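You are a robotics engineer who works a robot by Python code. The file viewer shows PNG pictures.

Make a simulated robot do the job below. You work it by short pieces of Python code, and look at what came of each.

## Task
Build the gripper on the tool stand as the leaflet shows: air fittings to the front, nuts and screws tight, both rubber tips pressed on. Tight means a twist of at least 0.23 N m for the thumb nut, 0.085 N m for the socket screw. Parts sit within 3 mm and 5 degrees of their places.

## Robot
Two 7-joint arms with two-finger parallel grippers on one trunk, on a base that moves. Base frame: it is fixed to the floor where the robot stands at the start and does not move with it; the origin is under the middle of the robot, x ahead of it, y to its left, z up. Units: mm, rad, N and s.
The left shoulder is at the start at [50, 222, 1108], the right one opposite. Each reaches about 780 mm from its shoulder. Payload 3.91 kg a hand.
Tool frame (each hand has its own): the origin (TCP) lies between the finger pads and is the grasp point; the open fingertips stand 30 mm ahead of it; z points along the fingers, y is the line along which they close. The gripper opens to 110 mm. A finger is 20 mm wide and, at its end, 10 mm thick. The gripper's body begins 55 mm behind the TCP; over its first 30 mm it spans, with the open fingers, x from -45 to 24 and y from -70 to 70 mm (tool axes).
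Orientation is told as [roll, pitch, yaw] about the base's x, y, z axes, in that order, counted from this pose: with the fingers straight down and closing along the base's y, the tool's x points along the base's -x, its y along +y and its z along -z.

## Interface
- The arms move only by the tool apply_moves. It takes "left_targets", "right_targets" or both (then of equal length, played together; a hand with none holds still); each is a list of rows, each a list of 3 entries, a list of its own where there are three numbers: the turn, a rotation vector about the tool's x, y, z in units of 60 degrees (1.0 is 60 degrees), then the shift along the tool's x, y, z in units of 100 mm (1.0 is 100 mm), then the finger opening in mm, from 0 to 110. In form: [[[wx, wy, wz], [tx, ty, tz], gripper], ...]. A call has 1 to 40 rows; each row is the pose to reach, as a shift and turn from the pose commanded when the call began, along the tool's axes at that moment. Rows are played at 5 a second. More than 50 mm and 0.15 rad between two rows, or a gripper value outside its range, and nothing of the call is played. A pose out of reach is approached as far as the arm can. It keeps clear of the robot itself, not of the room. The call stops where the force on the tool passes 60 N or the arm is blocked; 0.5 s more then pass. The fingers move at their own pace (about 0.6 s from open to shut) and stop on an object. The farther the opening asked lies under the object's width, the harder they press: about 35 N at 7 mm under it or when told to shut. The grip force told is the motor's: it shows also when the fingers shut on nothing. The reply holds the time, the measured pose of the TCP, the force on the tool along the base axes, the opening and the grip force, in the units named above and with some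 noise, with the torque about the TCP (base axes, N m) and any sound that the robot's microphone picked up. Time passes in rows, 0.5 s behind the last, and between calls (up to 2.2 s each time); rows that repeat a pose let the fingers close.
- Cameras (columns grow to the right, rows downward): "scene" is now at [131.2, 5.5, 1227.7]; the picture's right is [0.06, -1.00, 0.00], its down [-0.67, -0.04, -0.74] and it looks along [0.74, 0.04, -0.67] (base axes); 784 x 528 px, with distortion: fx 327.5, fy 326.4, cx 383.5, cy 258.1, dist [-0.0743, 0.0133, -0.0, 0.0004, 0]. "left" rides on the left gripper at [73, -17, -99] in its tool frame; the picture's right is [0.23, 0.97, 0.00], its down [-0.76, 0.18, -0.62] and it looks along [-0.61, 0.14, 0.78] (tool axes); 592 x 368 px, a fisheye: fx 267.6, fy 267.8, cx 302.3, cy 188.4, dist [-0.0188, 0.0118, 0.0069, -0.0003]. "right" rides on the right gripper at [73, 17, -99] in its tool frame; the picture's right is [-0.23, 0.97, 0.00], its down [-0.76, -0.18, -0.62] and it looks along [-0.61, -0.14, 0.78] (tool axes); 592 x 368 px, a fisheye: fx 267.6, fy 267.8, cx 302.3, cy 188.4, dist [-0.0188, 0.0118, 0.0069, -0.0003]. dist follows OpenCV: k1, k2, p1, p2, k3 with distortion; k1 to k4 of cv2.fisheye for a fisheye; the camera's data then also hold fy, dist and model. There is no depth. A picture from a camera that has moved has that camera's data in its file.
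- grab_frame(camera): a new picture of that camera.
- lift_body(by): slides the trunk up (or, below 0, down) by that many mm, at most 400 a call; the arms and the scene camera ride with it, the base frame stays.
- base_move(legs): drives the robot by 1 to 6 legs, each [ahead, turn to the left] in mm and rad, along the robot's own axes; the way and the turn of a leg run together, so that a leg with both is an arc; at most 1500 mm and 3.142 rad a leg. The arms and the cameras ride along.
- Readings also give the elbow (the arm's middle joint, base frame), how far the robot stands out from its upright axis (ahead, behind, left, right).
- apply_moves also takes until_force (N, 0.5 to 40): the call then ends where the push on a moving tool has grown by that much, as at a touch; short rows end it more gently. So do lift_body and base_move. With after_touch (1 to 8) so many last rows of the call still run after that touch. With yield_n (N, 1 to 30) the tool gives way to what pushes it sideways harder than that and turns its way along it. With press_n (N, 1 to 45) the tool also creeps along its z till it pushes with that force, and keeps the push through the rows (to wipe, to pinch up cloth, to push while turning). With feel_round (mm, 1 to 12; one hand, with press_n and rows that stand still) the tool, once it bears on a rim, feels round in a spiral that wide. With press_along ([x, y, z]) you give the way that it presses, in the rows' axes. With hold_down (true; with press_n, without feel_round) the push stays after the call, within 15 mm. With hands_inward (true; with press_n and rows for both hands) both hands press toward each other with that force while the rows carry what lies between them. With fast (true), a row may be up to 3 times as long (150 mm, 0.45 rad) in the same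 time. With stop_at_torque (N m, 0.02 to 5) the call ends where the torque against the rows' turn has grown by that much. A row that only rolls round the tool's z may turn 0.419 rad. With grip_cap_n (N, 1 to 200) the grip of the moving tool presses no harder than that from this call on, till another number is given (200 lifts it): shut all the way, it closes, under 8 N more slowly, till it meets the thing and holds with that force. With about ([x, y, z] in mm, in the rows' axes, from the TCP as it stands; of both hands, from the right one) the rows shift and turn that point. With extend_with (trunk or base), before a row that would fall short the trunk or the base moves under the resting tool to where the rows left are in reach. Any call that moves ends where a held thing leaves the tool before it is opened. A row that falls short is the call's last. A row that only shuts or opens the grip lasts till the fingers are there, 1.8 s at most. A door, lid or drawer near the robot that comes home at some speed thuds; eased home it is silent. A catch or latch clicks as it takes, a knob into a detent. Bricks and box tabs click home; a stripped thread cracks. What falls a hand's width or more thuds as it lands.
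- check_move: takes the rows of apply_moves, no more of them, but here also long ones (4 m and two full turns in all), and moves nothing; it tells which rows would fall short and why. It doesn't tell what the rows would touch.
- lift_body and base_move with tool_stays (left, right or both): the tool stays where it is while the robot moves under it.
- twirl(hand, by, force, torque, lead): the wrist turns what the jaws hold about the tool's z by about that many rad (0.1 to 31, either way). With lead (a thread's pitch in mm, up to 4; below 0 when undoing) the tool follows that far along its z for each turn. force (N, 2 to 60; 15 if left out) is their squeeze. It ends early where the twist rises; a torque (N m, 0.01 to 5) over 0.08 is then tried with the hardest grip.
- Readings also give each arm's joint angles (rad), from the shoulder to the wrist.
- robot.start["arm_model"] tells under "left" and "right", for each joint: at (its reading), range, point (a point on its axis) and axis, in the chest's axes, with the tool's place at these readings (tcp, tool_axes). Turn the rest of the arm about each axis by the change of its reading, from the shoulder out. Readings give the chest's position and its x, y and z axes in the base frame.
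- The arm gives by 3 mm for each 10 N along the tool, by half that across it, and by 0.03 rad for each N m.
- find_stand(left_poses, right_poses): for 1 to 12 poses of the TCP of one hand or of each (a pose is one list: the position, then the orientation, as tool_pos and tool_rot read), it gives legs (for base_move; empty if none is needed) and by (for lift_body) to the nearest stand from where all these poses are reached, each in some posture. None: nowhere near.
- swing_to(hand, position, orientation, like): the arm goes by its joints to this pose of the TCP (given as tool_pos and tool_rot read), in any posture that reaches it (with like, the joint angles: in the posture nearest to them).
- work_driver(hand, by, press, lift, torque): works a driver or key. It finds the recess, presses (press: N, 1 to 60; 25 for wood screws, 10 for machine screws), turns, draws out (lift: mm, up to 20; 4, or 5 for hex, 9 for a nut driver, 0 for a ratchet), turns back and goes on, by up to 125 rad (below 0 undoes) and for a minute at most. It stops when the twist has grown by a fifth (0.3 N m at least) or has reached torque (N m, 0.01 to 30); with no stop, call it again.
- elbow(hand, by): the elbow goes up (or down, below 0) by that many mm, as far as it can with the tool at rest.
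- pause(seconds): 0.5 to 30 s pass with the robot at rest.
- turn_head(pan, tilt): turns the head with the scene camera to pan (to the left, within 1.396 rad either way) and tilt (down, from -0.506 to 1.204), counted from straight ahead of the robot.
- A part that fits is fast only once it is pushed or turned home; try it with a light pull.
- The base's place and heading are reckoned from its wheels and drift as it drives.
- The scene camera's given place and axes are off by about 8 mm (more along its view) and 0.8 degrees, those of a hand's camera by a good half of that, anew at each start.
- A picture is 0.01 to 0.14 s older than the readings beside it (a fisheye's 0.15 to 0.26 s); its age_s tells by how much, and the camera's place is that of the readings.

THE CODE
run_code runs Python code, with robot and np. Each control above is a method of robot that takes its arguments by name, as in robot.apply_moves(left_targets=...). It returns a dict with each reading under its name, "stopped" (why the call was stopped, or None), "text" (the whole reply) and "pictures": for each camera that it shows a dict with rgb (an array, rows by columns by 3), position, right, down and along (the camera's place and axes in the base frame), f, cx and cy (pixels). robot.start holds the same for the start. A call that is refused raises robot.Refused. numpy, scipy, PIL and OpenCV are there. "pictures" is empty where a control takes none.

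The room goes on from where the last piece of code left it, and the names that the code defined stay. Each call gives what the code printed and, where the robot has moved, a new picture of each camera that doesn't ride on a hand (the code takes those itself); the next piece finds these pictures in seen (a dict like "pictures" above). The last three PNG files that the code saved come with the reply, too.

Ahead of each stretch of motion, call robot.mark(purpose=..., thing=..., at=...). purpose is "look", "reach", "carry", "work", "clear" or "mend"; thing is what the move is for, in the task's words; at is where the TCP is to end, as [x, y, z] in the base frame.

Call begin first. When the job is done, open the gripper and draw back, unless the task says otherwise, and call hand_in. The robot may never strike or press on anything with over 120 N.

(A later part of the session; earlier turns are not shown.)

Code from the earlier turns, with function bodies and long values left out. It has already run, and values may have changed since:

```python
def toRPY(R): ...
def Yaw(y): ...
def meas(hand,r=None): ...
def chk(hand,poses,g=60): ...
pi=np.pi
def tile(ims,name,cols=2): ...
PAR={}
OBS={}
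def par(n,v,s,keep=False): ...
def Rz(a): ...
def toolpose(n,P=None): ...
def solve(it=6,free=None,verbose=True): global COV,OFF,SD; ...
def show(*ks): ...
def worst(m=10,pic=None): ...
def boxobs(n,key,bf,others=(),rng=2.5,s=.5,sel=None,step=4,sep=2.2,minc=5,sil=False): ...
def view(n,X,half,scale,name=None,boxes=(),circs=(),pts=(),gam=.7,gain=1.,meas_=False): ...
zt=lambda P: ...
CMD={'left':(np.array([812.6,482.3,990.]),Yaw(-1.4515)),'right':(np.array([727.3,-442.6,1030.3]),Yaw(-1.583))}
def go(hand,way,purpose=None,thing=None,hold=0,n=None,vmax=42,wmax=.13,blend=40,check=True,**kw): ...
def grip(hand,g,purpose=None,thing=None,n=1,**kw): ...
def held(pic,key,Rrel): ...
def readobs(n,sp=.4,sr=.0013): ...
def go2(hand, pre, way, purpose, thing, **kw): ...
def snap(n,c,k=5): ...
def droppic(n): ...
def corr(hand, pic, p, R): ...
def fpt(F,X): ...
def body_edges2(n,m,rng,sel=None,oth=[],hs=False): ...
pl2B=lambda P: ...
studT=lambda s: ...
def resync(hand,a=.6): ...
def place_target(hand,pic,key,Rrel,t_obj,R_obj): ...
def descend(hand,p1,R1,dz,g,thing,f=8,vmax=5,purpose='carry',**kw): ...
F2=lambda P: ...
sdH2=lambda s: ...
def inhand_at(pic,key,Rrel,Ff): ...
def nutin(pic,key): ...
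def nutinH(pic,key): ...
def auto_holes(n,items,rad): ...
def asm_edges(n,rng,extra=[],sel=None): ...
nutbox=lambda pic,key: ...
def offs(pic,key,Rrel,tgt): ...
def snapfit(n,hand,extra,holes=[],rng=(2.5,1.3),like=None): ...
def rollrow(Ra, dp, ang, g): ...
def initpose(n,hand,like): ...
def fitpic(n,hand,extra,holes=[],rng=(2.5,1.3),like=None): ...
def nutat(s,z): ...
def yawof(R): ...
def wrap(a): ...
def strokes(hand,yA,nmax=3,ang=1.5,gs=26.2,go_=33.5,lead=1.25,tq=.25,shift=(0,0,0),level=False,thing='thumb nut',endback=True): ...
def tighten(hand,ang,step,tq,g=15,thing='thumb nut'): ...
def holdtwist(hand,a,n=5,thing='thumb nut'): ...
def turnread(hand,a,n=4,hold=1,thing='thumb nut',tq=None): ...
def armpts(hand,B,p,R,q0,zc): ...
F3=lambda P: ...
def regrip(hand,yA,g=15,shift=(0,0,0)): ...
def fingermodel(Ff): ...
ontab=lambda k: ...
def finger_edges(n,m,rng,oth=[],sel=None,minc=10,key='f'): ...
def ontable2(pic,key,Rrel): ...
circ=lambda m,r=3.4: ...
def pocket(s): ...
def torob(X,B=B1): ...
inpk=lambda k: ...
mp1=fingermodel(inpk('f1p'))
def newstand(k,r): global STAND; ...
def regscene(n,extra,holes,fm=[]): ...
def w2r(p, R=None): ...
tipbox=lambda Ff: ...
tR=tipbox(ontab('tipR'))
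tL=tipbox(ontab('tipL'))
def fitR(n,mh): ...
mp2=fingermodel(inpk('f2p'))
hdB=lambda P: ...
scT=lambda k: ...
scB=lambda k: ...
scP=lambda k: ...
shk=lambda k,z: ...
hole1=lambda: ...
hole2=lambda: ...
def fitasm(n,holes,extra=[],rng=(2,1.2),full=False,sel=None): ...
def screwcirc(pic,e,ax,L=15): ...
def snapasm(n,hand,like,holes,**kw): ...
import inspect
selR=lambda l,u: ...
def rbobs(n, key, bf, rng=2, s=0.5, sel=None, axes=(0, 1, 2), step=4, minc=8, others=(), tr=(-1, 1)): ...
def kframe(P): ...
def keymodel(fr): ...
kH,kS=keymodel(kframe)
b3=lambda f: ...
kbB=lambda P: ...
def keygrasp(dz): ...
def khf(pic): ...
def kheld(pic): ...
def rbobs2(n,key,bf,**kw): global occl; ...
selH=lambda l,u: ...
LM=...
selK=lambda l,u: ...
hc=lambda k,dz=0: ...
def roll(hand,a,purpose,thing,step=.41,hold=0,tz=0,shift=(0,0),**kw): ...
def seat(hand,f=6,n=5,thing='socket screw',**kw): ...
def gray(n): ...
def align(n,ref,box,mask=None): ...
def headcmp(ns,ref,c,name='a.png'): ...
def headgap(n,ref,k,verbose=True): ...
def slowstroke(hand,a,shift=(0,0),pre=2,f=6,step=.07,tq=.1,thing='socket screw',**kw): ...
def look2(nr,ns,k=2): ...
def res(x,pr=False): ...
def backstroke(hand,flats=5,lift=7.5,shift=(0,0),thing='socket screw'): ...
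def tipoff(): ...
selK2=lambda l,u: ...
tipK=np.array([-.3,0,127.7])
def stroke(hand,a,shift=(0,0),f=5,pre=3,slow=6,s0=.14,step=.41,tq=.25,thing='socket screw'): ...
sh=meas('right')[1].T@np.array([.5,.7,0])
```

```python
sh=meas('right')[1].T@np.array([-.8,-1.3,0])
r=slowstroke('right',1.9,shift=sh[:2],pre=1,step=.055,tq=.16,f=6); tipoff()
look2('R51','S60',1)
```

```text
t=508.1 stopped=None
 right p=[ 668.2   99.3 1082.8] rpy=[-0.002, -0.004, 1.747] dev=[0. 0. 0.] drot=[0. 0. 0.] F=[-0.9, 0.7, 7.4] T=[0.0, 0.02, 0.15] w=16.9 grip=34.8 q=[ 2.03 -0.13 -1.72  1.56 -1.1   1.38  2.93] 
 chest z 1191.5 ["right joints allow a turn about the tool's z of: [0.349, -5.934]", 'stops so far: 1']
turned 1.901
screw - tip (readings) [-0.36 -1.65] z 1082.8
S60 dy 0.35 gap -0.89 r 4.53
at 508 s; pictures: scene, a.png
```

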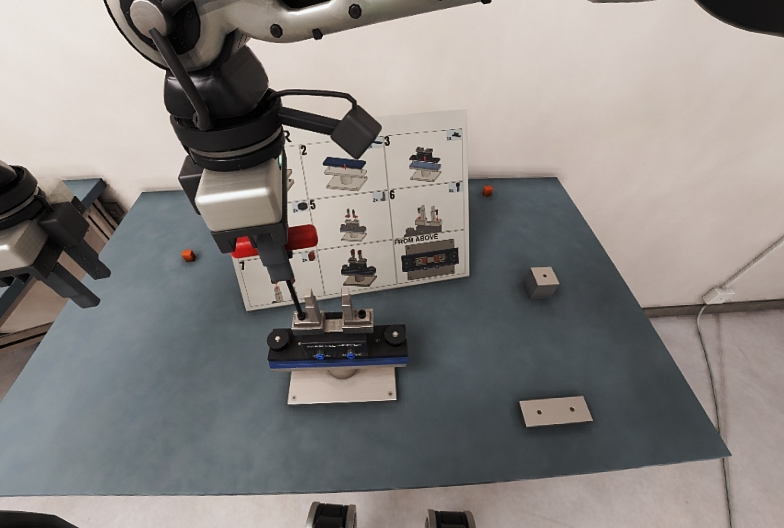

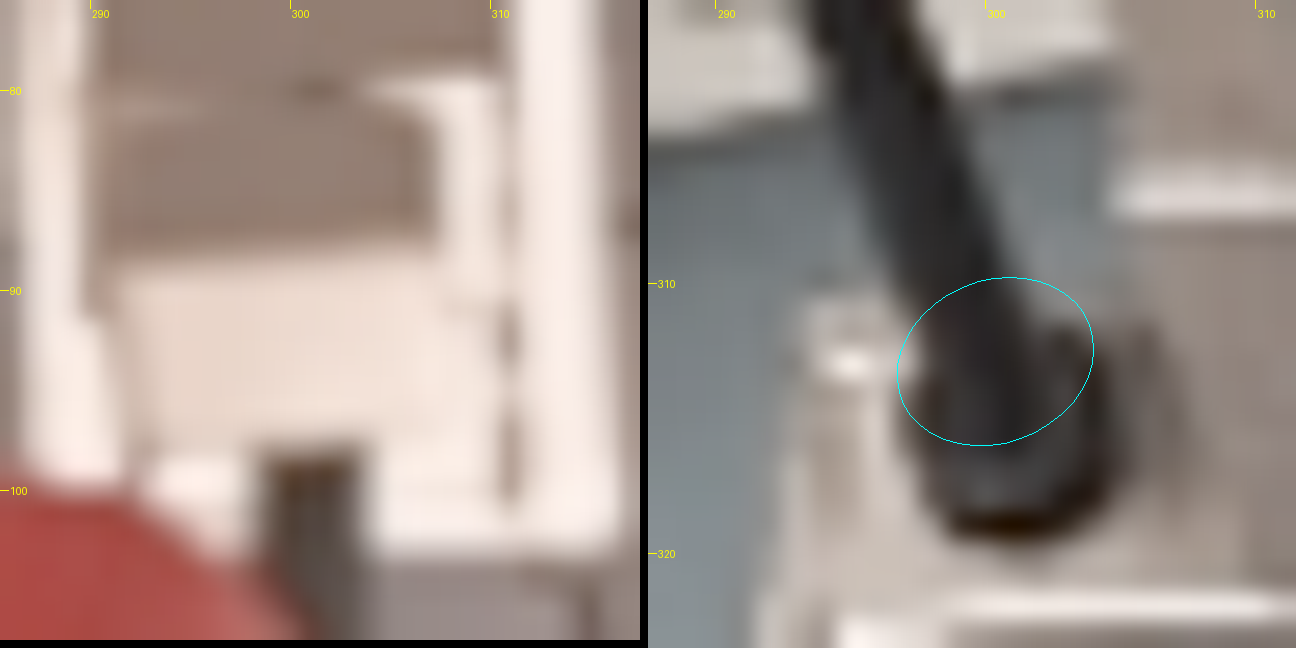

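```python
r=slowstroke('right',.18,pre=0,step=.04,tq=.2,f=7); tipoff()
```

```text
t=509.7 stopped=None
 right p=[ 668.3   99.4 1082.8] rpy=[0.0, -0.004, 1.564] dev=[0. 0. 0.] drot=[0. 0. 0.] F=[0.4, 0.3, 7.2] T=[0.02, 0.02, 0.16] w=16.9 grip=34.6 q=[ 2.18 -0.17 -1.86  1.55 -0.92  1.24  3.02] 
 chest z 1191.5 ["right joints allow a turn about the tool's z of: [0.175, -6.109]", 'stops so far: 1']
turned 0.183
screw - tip (readings) [-0.3  -1.71] z 1082.8
at 510 s; pictures: scene
```

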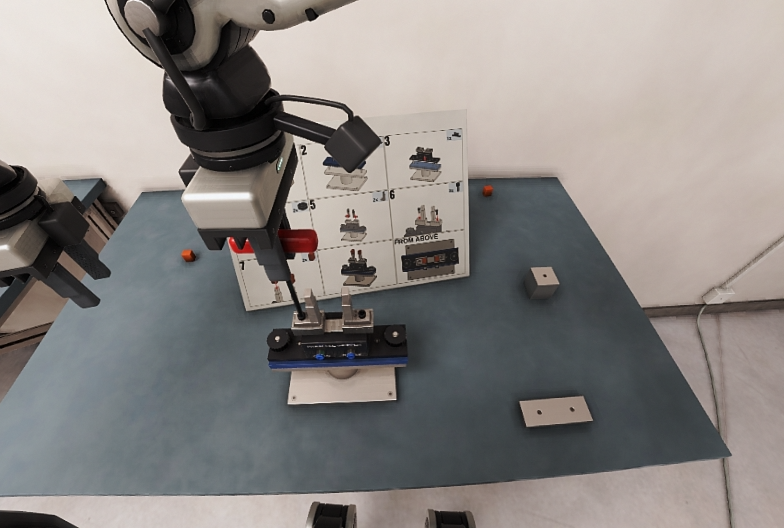

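```python
p0,Ra=meas('right'); CMD['right']=(p0+[0,0,-2.1],Ra); y0=toRPY(Ra)[2]-2*pi
t,Rk=w2r(PAR['keyb']+[0.8,0,127.7+12],Yaw(-1.538)); print(t)
r=go2('right',[(p0+[0,0,3],Ra@Rz(-.04),0),(p0+[0,.5,13],Ra@Rz(-.05),0)],[(p0+[0,1,68],Yaw(y0+.55),0),([690,-20,1150],Yaw(-3.3),0),(t+[-16,40,80],Yaw(-2.0),0),(t+[0,0,28],Rk,0),(t,Rk,0)],'carry','hex key',wmax=.145,blend=18,vmax=40)
```

```text
[ 808.31 -293.83  982.18]
CHECK right hand would fall short: row 25, 26 (row 25: joint 3, 7 at its end (1 is at the shoulder); short by 8.0 mm and 2.147 rad; another posture of the arm reaches the last pose; with extend_with the robot looks for a place from which the rows are in reach)
at 510 s; pictures: scene
```

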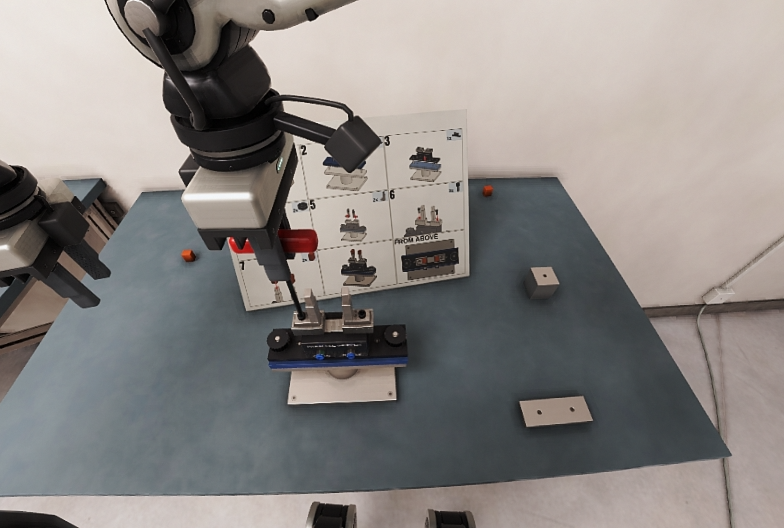

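```python
def keyfit(nr,ns,like):
    snap(nr,'right'); initpose(nr,'right',like); readobs(nr,1.2,.0015); snap(ns,'scene'); PAR['n_'+ns]=PAR['n_S39'].copy()
    fr=lambda k:k in('n_'+nr,'n_'+ns)
    for g in(3.5,2,1.2):
        boxobs(nr,'kbB',kbB,rng=g,sel=lambda l,u:l[2]==1 and (u[1]<97 or u[0]>310) and not(296<u[0]<307 and u[1]>88),step=3,minc=12); boxobs(ns,'kbB',kbB,rng=min(g,2),sel=lambda l,u:l[2]==1,step=3,minc=12); solve(3,free=fr,verbose=False)
    t_,R_=toolpose(nr); T=t_+R_@tipK; d=PAR['keyb']-T; print('hole - tip',d,t_,meas('right')[0])
    tile([view(nr,(300,95),(35,35),10,None,[kbB],pts=[T,PAR['keyb']],gam=.6),view(ns,PAR['keyb']+[0,0,8],(20,20),17,None,[kbB],pts=[t_+R_@(tipK-[0,0,k]) for k in range(0,40,5)],gam=.6)],'a.png',2)
    return d
d=keyfit('R52','S61','R30')
```

```text
hole - tip [ 141.06 -392.91 -112.85] [ 666.97   99.   1083.03] [ 668.3   99.4 1082.8]
at 510 s; pictures: a.png
```

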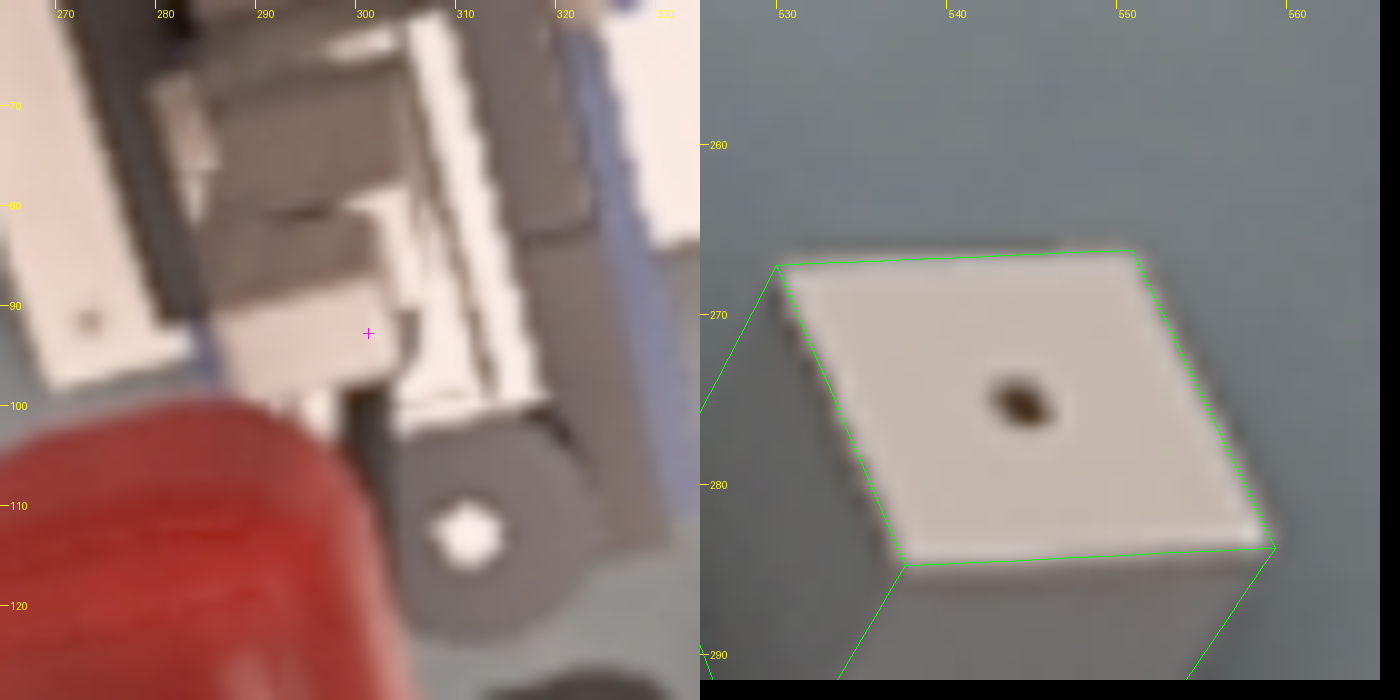

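```python
droppic('R52'); droppic('S61')
t,Rk=w2r(PAR['keyb']+[0.8,0,127.7+12],Yaw(-1.61)); print(t)
r=go2('right',[(p0+[0,0,3],Ra@Rz(-.04),0),(p0+[0,.5,13],Ra@Rz(-.05),0)],[(p0+[0,1,68],Yaw(y0+.55),0),([690,-20,1150],Yaw(-3.3),0),(t+[-16,40,80],Yaw(-2.0),0),(t+[0,0,28],Rk,0),(t,Rk,0)],'carry','hex key',wmax=.145,blend=18,vmax=40)
```

```text
[ 808.31 -293.83  982.18]
t=515.2 stopped=None
 right p=[ 807.7 -295.4  982.9] rpy=[0.005, -0.004, -1.613] dev=[-0.61 -1.57  0.72] drot=[-4. -5. -0.] F=[0.0, 0.9, -0.9] T=[0.04, 0.01, 0.0] w=16.9 grip=35.3 q=[ 1.63  0.85 -1.71  1.58 -1.54  1.47 -0.88] 
 chest z 1192.0 ["right joints allow a turn about the tool's z of: [3.84, -2.094]", 'stops so far: 1']
at 515 s; pictures: scene
```

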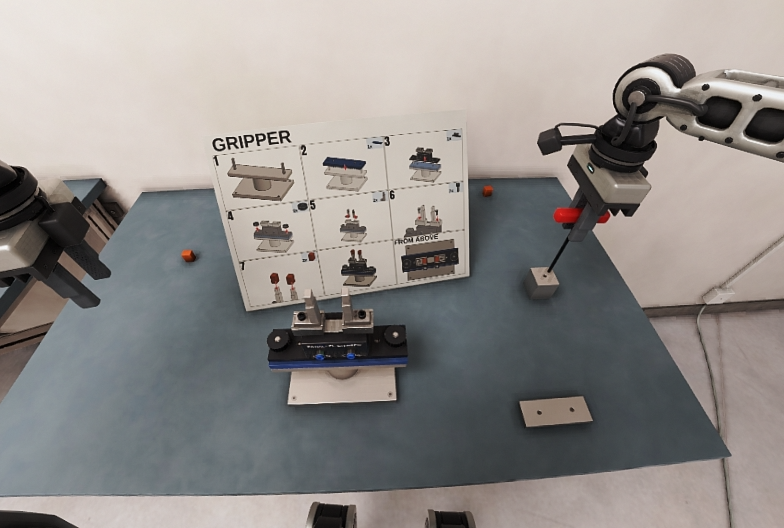

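```python
d=keyfit('R52','S61','R30')
```

```text
hole - tip [ -0.52   3.87 -12.75] [ 808.21 -296.02  982.93] [ 807.7 -295.4  982.9]
at 515 s; pictures: a.png
```

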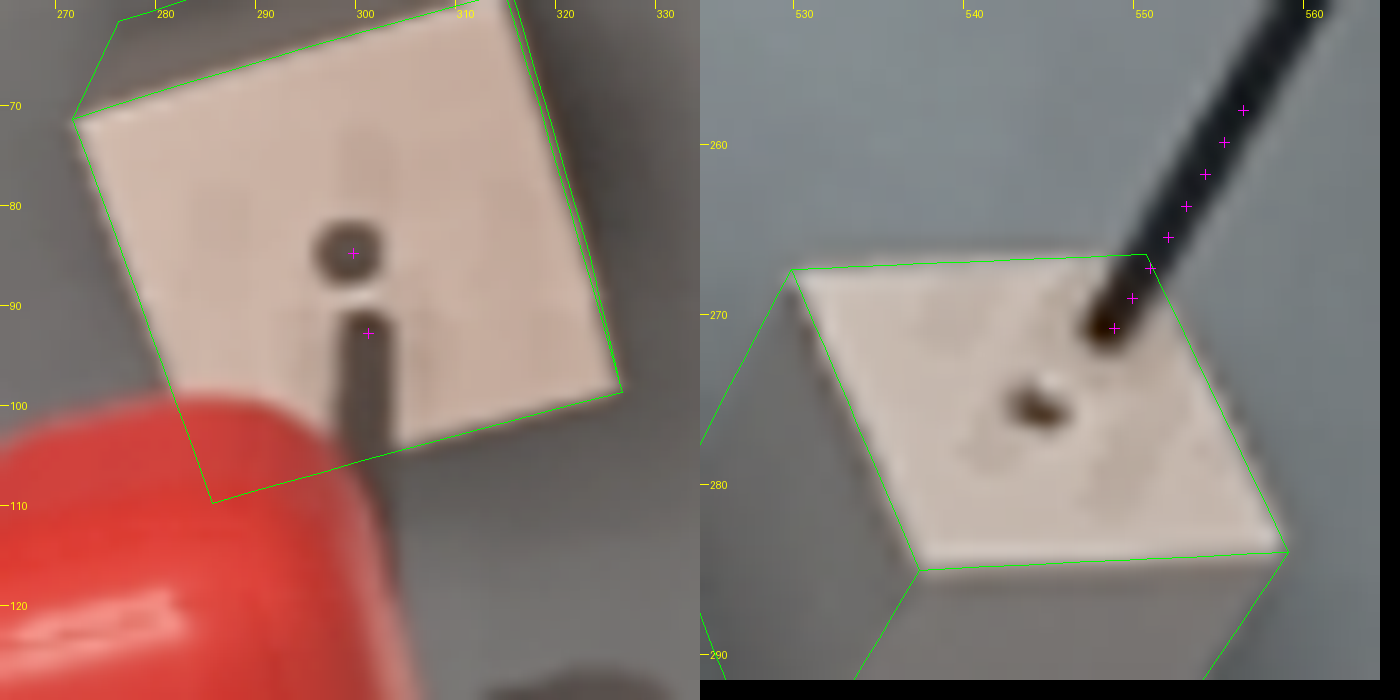

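```python
p0,Ra=CMD['right']
go('right',[(p0+[-.5,2.3,-9.3],Rz(.07)@Ra,0)],'carry','hex key',n=3,hold=2)
d=keyfit('R53','S62','R52')
```

```text
t=516.3 stopped=None
 right p=[ 808.8 -292.8  973.6] rpy=[0.003, -0.005, -1.544] dev=[ 0.99 -1.27  0.72] drot=[-5. -3. -1.] F=[-0.9, 0.4, 0.2] T=[-0.01, -0.01, 0.0] w=16.9 grip=34.8 q=[ 1.61  0.85 -1.72  1.58 -1.55  1.46 -0.94] 
 chest z 1192.0 ["right joints allow a turn about the tool's z of: [3.84, -1.92]", 'stops so far: 1']
hole - tip [-0.12  0.86 -3.58] [ 807.98 -293.01  973.75] [ 808.8 -292.8  973.6]
at 516 s; pictures: scene, a.png
```

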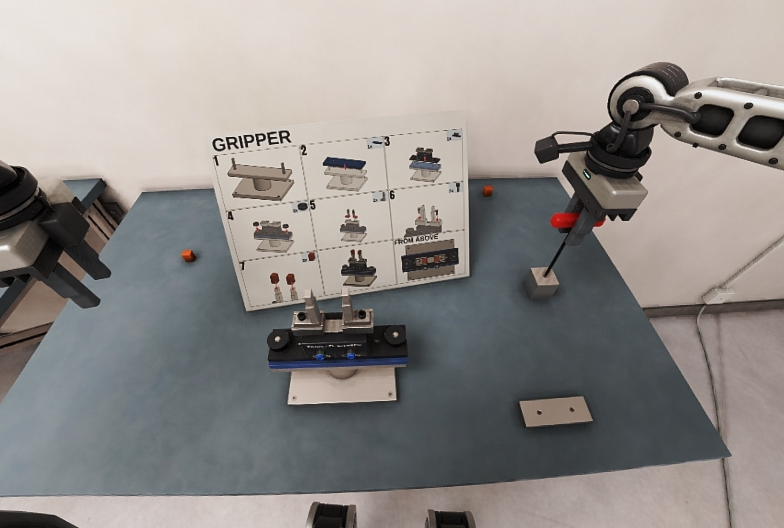

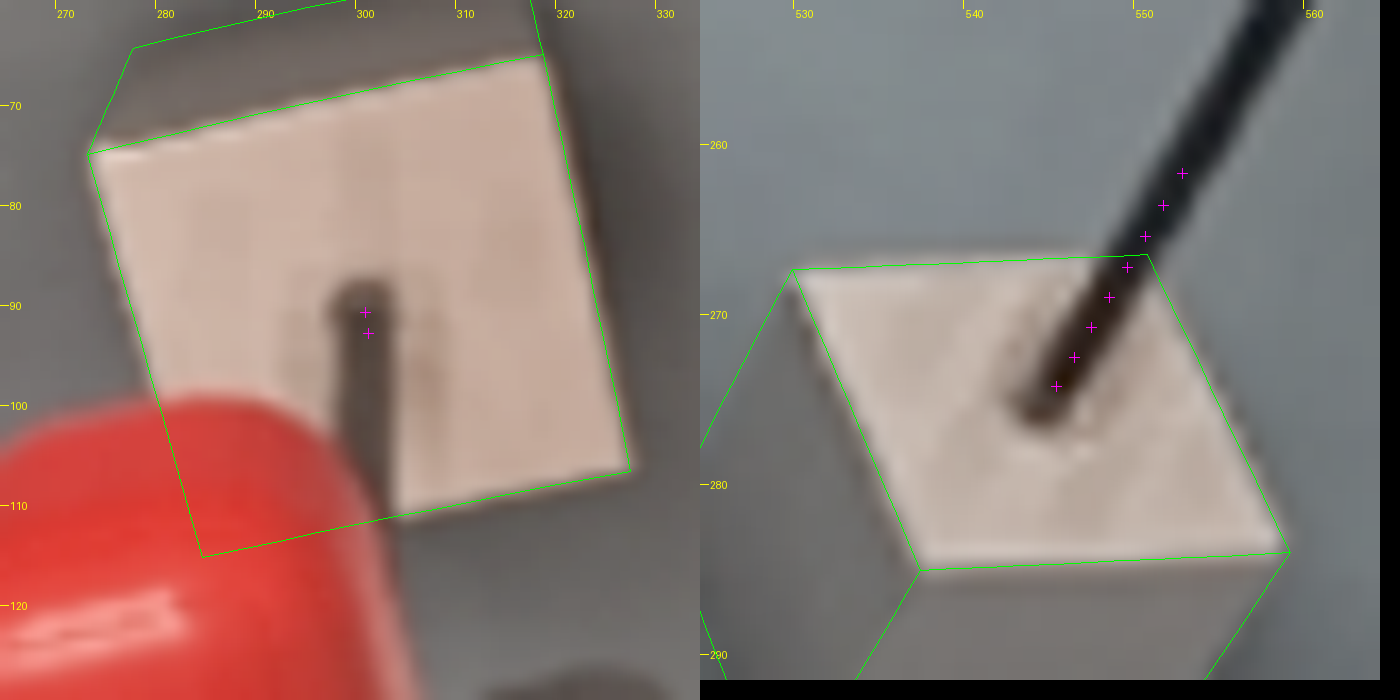

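```python
p0,Ra=CMD['right']
r=go('right',[(p0+[-.3,.4,-2],Ra,0),(p0+[-.3,.4,-47.3],Ra,0)],'carry','hex key',vmax=4,blend=.5,until_force=4)
print(meas('right')[0])
```

```text
t=519.4 stopped=None
 right p=[ 807.1 -293.3  927.9] rpy=[0.008, -0.006, -1.545] dev=[-0.41 -2.17  2.32] drot=[-6. -8. -2.] F=[1.0, -0.1, 0.8] T=[-0.04, -0.14, -0.01] w=16.9 grip=35.0 q=[ 1.52  0.83 -1.76  1.56 -1.61  1.34 -0.94] 
 chest z 1195.5 ["right joints allow a turn about the tool's z of: [3.84, -1.92]", 'stops so far: 1']
[ 807.1 -293.3  927.9]
at 519 s; pictures: scene
```

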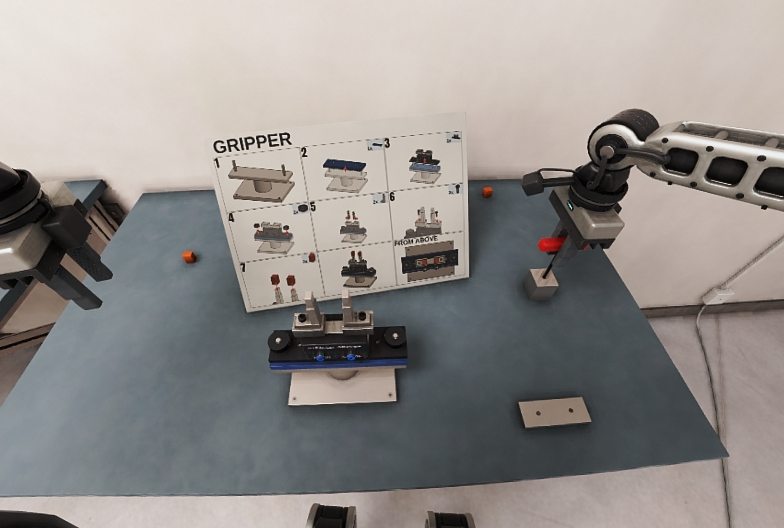

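```python
p0,Ra=CMD['right']; q=p0+[-.2,-1.2,0]
r=go2('right',[(q,Ra,30),(q,Ra,36)],[(q+[0,-1,50],Ra,36),(q+[6,-14,78],Ra,36)],'clear','hex key')
snap('S63','scene'); PAR['n_S63']=PAR['n_S61'].copy()
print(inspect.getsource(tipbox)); 
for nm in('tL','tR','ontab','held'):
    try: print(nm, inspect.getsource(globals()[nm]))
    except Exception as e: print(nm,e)
print([k for k in OBS if 'tip' in k[1] or k[1] in('tL','tR')])
tile([view('S63',np.array([810,-296,890.]),(45,45),7,None,[b3(kH),kbB],gam=.7),view('S63',np.r_[PAR['tipL'][:2],810],(14,14),22,None,[tL],gam=.7),view('S63',np.r_[PAR['tipR'][:2],810],(14,14),22,None,[tR],gam=.7)],'a.png',3)
```

```text
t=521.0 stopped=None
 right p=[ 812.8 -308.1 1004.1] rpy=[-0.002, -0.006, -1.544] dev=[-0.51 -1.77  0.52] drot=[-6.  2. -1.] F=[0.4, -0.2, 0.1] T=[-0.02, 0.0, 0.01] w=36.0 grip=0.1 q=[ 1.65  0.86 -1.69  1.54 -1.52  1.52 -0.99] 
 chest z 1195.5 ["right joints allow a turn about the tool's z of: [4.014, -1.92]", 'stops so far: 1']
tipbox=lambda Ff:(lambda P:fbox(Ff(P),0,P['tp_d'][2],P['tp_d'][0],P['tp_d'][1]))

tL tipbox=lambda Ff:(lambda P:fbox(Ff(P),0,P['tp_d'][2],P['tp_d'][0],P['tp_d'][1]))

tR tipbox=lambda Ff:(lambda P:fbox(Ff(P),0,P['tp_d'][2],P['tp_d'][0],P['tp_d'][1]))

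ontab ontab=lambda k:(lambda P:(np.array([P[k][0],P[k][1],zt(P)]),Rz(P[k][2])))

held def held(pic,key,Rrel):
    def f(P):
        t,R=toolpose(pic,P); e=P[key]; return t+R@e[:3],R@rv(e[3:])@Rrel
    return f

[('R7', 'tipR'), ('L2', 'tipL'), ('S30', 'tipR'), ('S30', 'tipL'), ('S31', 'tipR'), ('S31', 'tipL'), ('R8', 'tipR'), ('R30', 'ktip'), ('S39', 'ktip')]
at 521 s; pictures: scene, a.png
```

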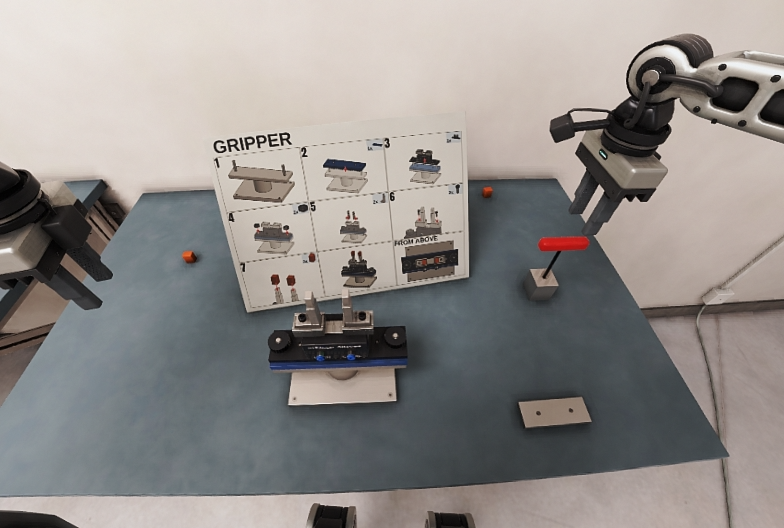

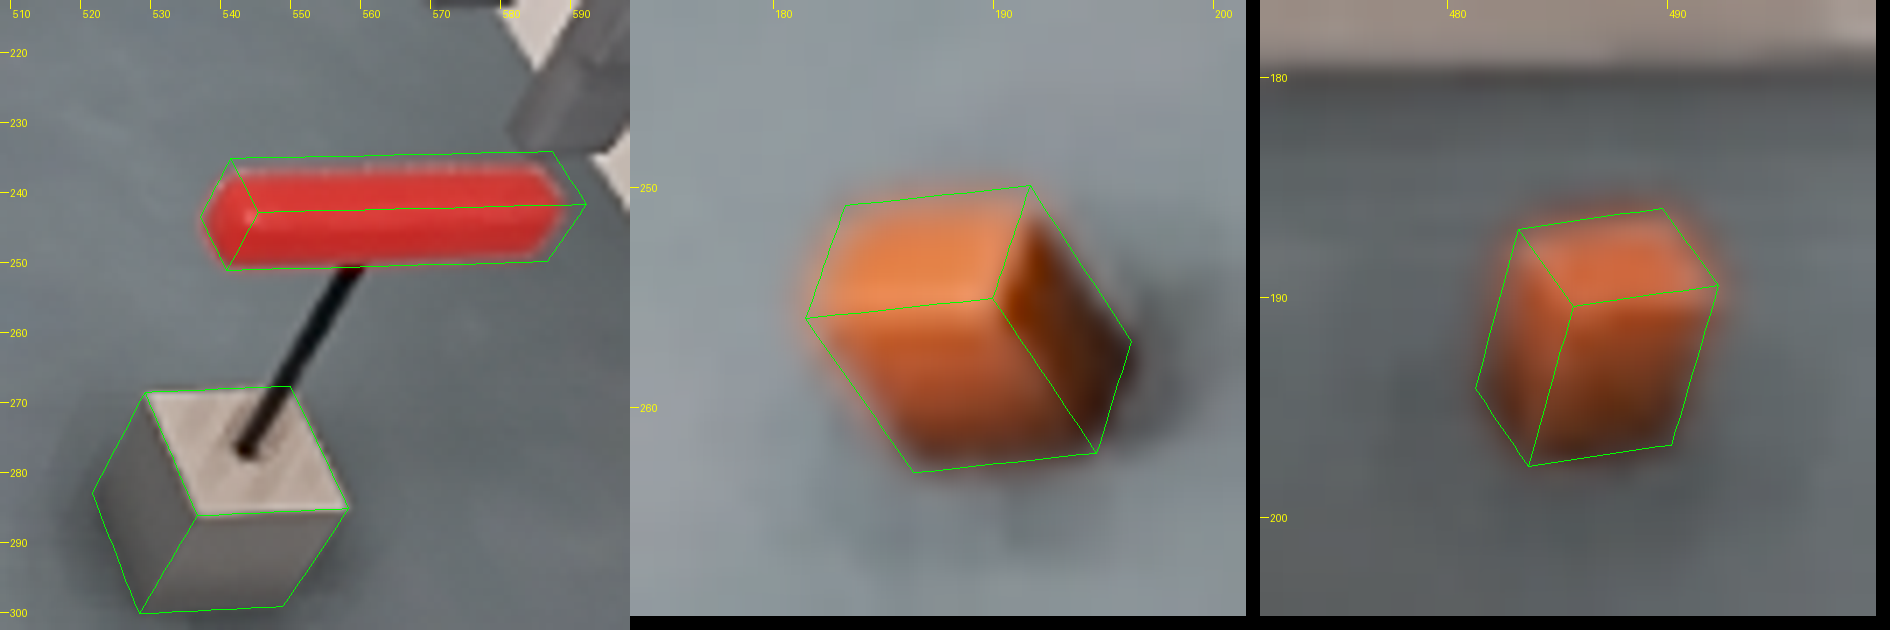

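```python
CMD['left']=meas('left'); print(CMD['left'][0])
Rg=Yaw(PAR['tipL'][2]-pi); t,Rg_=w2r(np.r_[PAR['tipL'][:2],862.],Rg); print(t,toRPY(Rg_))
print(chk('left',[(t-[0,0,30],Rg_)]))
r=go('left',[(t+[-40,-4,75],Rg_,34),(t+[0,0,30],Rg_,32),(t,Rg_,32)],'reach','rubber tip',hold=2,blend=25,vmax=38)
if r:
    snap('L30','left'); readobs('L30',1.2,.0015)
    tile([view('L30',(300,130),(70,70),6,None,[tL],gam=.7),view('L30',np.r_[PAR['tipL'][:2],810],(24,24),17,None,[tL],gam=.7)],'a.png')
```

```text
[ 695.5  364.9 1011.3]
[902.14 396.99 862.  ] [ 0.    0.   -1.45]
every row is in reach
t=523.3 stopped=None
 left p=[903.5 398.2 862.9] rpy=[0.001, 0.003, -1.453] dev=[1.36 1.21 0.9 ] drot=[ 3. -1. -1.] F=[-0.3, 0.4, 0.4] T=[0.0, 0.01, 0.04] w=32.3 grip=0.0 q=[ 1.08  0.79 -1.11  0.86  1.25 -1.43 -1.37] 
 chest z 1195.5 ["left joints allow a turn about the tool's z of: [1.571, -4.363]", 'stops so far: 1']
at 523 s; pictures: scene, a.png
```

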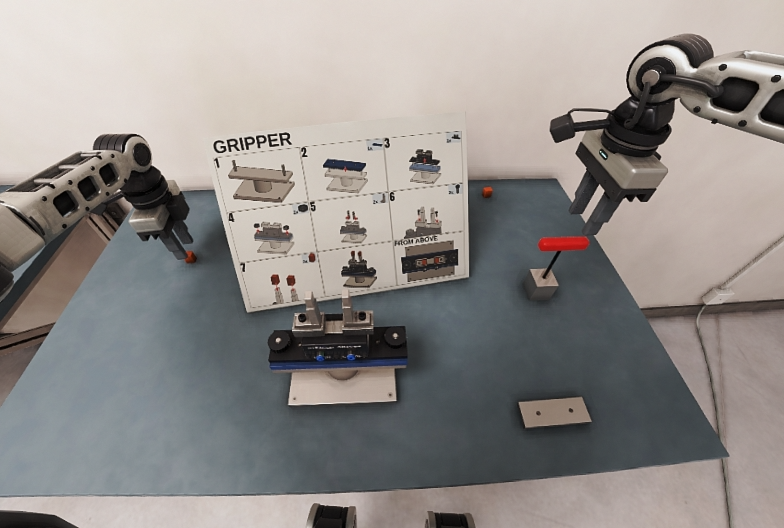

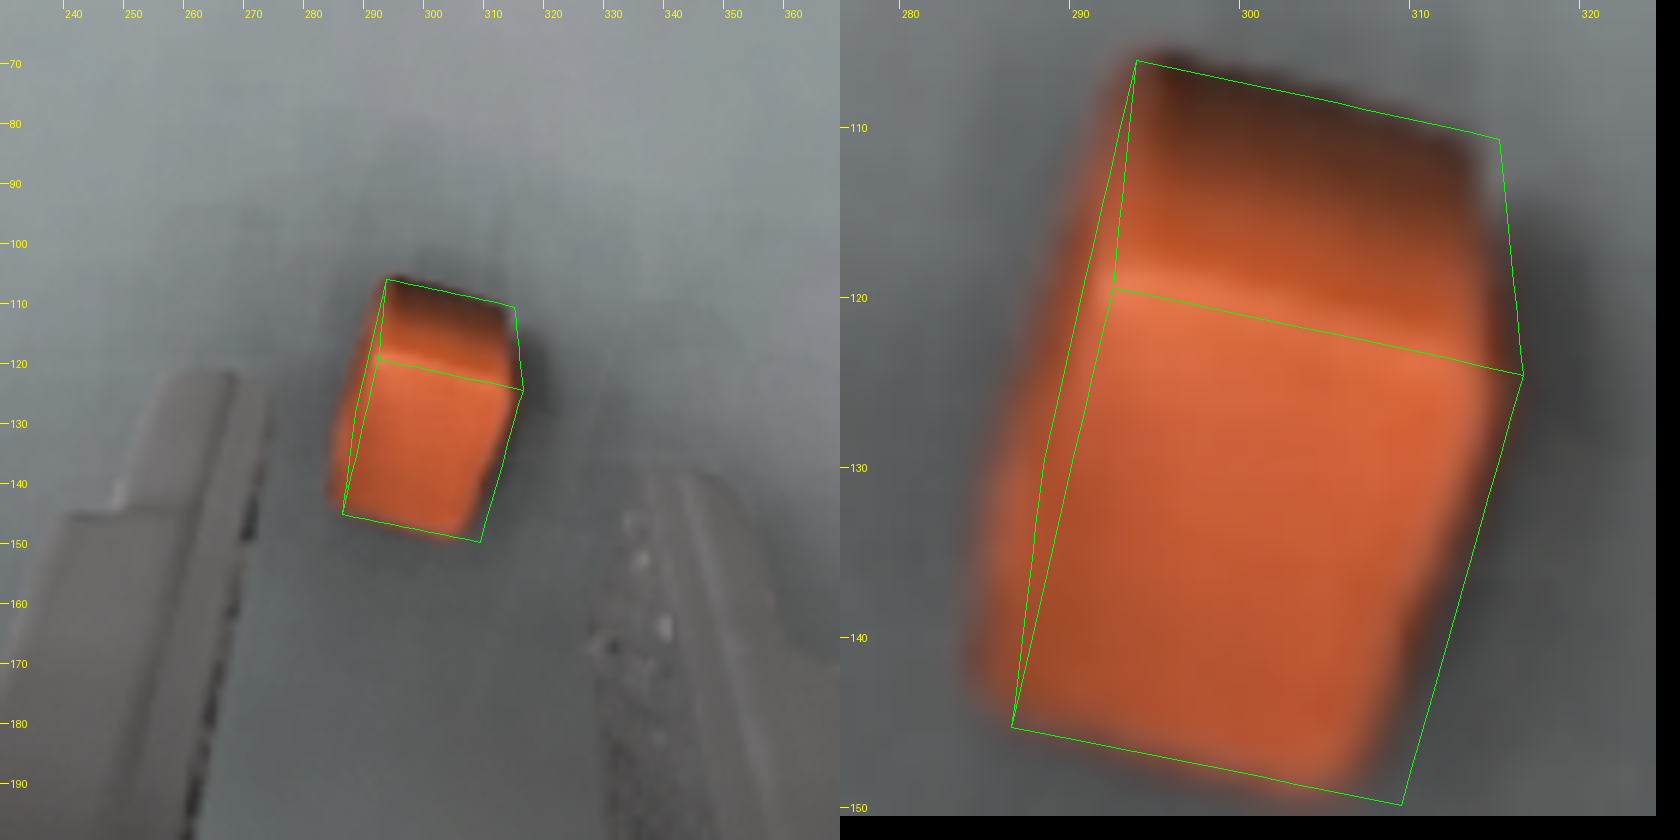

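```python
rb=lambda f,r=1.2:(lambda P:(*f(P),r))
for g in(3,1.5):
    rbobs2('L30','tipL',rb(tL),rng=g,step=3,minc=8); solve(3)
worst(3,['L30']); show('tipL','tp_d')
t_,R_=toolpose('L30'); print('tip base in tool',R_.T@(np.r_[PAR['tipL'][:2],zt(PAR)]-t_),t_,toRPY(R_)[2]-(PAR['tipL'][2]-pi))
view('L30',np.r_[PAR['tipL'][:2],810],(26,26),14,'a.png',[tL],gam=.7,meas_=True)
```

```text
rms 0.48747984431261426 n 7429 step 0.2558547548896231
rms 0.4846446945513757 n 7426 step 0.07567958489765386
[(0.6, ('L30', 'tipL')), (0.4, ('L30', 'read'))]
tipL [900.449 398.286   1.623] +- [0.358 0.386 0.012]
tp_d [17.308 14.094 23.47 ] +- [0.202 0.092 0.501]
tip base in tool [ 0.23 -1.92 64.48] [902.33 398.1  862.43] 0.06802414867596962
at 523 s; pictures: a.png
```

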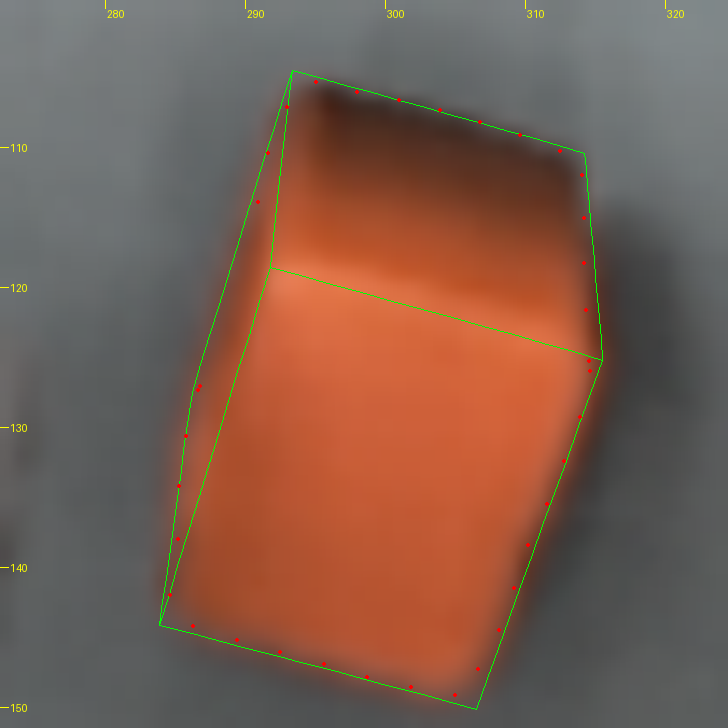

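```python
Rg=Yaw(PAR['tipL'][2]-pi)
p,R=corr('left','L30',np.r_[PAR['tipL'][:2],835.],Rg); p0,Ra=CMD['left']; print(p-p0)
p=p0+(p-p0)*[.75,.75,1]
go('left',[(p+[0,0,15],R,28),(p,R,24)],'reach','rubber tip',vmax=14,blend=6,hold=1)
r=grip('left',5,'reach','rubber tip',n=2)
snap('L31','left'); initpose('L31','left','L30'); readobs('L31',1.2,.0015)
t_,R_=toolpose('L31'); e=R_.T@(np.r_[PAR['tipL'][:2],zt(PAR)]-t_); print('tip base in tool',e)
view('L31',(300,148),(40,40),10,'a.png',[tL],gam=.7)
```

```text
[ -1.88   0.18 -27.43]
t=524.9 stopped=None
 left p=[901.3 398.1 834.1] rpy=[-0.002, -0.002, -1.523] dev=[ 0.57  0.97 -0.47] drot=[ 1.  1. -3.] F=[0.4, 0.1, 0.5] T=[-0.02, -0.03, 0.04] w=24.2 grip=0.0 q=[ 1.06  0.77 -1.16  0.8   1.28 -1.35 -1.46] 
 chest z 1195.1 ["left joints allow a turn about the tool's z of: [1.571, -4.538]", 'stops so far: 1']
t=525.7 stopped=None
 left p=[901.2 398.1 833.9] rpy=[-0.002, -0.002, -1.523] dev=[ 0.47  0.97 -0.67] drot=[ 1.  1. -3.] F=[0.1, -0.9, 0.5] T=[0.0, 0.01, -0.02] w=14.1 grip=33.6 q=[ 1.06  0.77 -1.16  0.8   1.28 -1.35 -1.46] 
 chest z 1195.1 ["left joints allow a turn about the tool's z of: [1.571, -4.538]", 'stops so far: 1']
tip base in tool [ 0.34  0.5  35.48]
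at 526 s; pictures: scene, a.png
```

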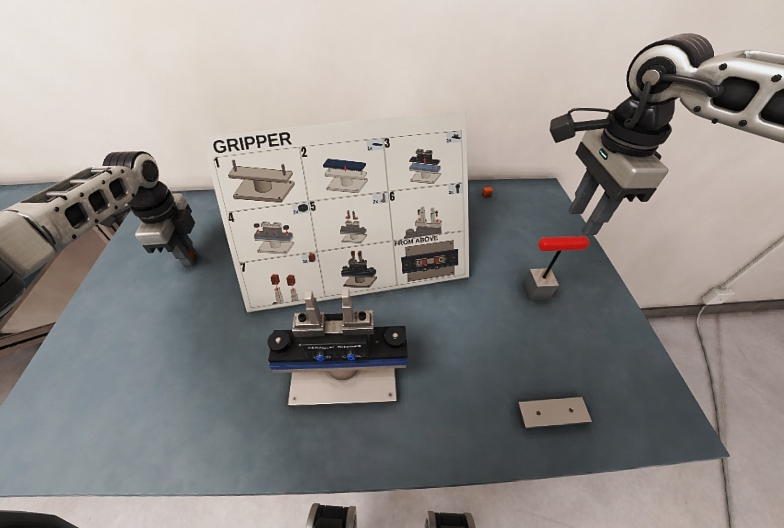

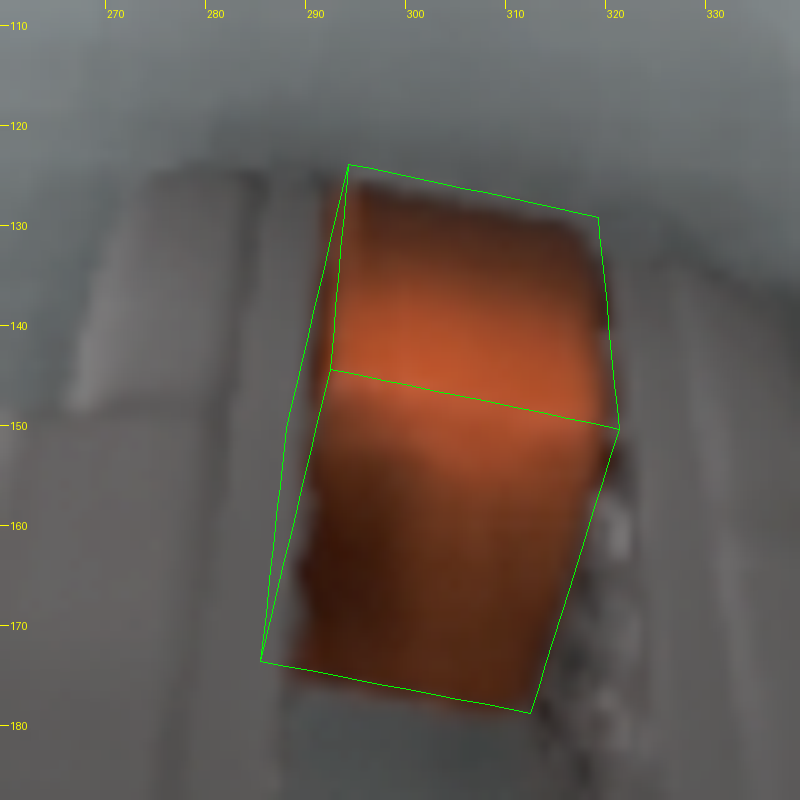

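```python
par('tLh',[-.2,0,35.5,0,0,0],np.array([1,.3,.6,.02,.02,.01]))
R0f=Yaw(0).T
tLH=lambda pic:tipbox(held(pic,'tLh',R0f))
for g in(2.5,1.3):
    rbobs2('L31','tLh',rb(tLH('L31')),rng=g,step=2.5,axes=(1,),minc=6); solve(3,free=lambda k:k=='tLh',verbose=False)
show('tLh')
top1=mp1['top'](PAR); top2=mp2['top'](PAR); print(top1,top2,PAR['f1p'],PAR['f2p'])
Rt=Yaw(PAR['f1p'][2]); t,Rt_=w2r(top1+[0,0,11]-Rt@PAR['tLh'][:3],Rt); print(t)
p0,Ra=CMD['left']
r=go('left',[(p0+[-2,0,40],Ra,5),([790,345,1010],Yaw(-1.0),5),(t+[14,55,38],Yaw(-.1),5),(t+[0,0,26],Rt_,5),(t,Rt_,5)],'carry','rubber tip',hold=2,blend=25,vmax=38)
if r:
    snap('L32','left'); readobs('L32',1.2,.0015); snap('S64','scene'); PAR['n_S64']=PAR['n_S52'].copy()
    tile([view('L32',(300,125),(120,120),4,None,mp1['boxes']+mp2['boxes']+[tLH('L32')],pts=[f(PAR) for _,f,_ in LM],gam=.6),view('S64',top1,(35,35),12,None,mp1['boxes'],gam=.7)],'a.png',2)
```

```text
tLh [ 0.352  0.001 34.847  0.005  0.036 -0.002] +- [0.249 0.3   0.513 0.018 0.014 0.009]
[[ 668.2    82.22 1004.35]] [[ 668.86   40.65 1004.35]] [667.82  98.27   0.02] [669.08  24.59   3.16]
Traceback (most recent call last):
  File "code165", line 9, in <module>
    Rt=Yaw(PAR['f1p'][2]); t,Rt_=w2r(top1+[0,0,11]-Rt@PAR['tLh'][:3],Rt); print(t)
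                                 ~~~^^^^^^^^^^^^^^^^^^^^^^^^^^^^^^^^^^^^
  File "code77", line 17, in w2r
    s=PAR['st%d'%STAND]; Z=Rz(s[2]); o=SPOS[STAND]; q=Z.T@(np.array(p,float)-o-[s[0],s[1],0])+o
                                                      ~~~^^~~~~~~~~~~~~~~~~~~~~~~~~~~~~~~~~~~
ValueError: matmul: Input operand 1 has a mismatch in its core dimension 0, with gufunc signature (n?,k),(k,m?)->(n?,m?) (size 1 is different from 3)
at 526 s; pictures: none, as the robot has not moved
```

```python
par('tLh',[-.2,0,35.5,0,0,0],np.array([1,.3,.6,.004,.004,.01])); solve(3,free=lambda k:k=='tLh',verbose=False); show('tLh')
top1=np.ravel(mp1['top'](PAR)); top2=np.ravel(mp2['top'](PAR))
Rt=Yaw(PAR['f1p'][2]); t,Rt_=w2r(top1+[0,0,11]-Rt@PAR['tLh'][:3],Rt); print(t)
p0,Ra=CMD['left']
r=go('left',[(p0+[-2,0,40],Ra,5),([790,345,1010],Yaw(-1.0),5),(t+[14,55,38],Yaw(-.1),5),(t+[0,0,26],Rt_,5),(t,Rt_,5)],'carry','rubber tip',hold=2,blend=25,vmax=38)
if r:
    snap('L32','left'); readobs('L32',1.2,.0015); snap('S64','scene'); PAR['n_S64']=PAR['n_S52'].copy()
    tile([view('L32',(300,125),(120,120),4,None,mp1['boxes']+mp2['boxes']+[tLH('L32')],pts=[f(PAR) for _,f,_ in LM],gam=.6),view('S64',top1,(35,35),12,None,mp1['boxes'],gam=.7)],'a.png',2)
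```

```text
tLh [ 0.422  0.002 34.137  0.     0.003 -0.002] +- [0.251 0.3   0.428 0.004 0.004 0.009]
[ 668.93   82.01 1049.48]
t=529.6 stopped=None
 left p=[ 668.9   82.  1048.2] rpy=[0.001, 0.0, 0.025] dev=[-0.03 -0.01 -1.28] drot=[1. 0. 3.] F=[0.1, 0.1, 1.3] T=[-0.03, -0.02, -0.01] w=14.1 grip=34.5 q=[ 1.53  0.66 -1.4   2.21  1.63 -1.7   1.64] 
 chest z 1204.0 ["left joints allow a turn about the tool's z of: [4.538, -1.396]", 'stops so far: 1']
at 530 s; pictures: scene, a.png
```

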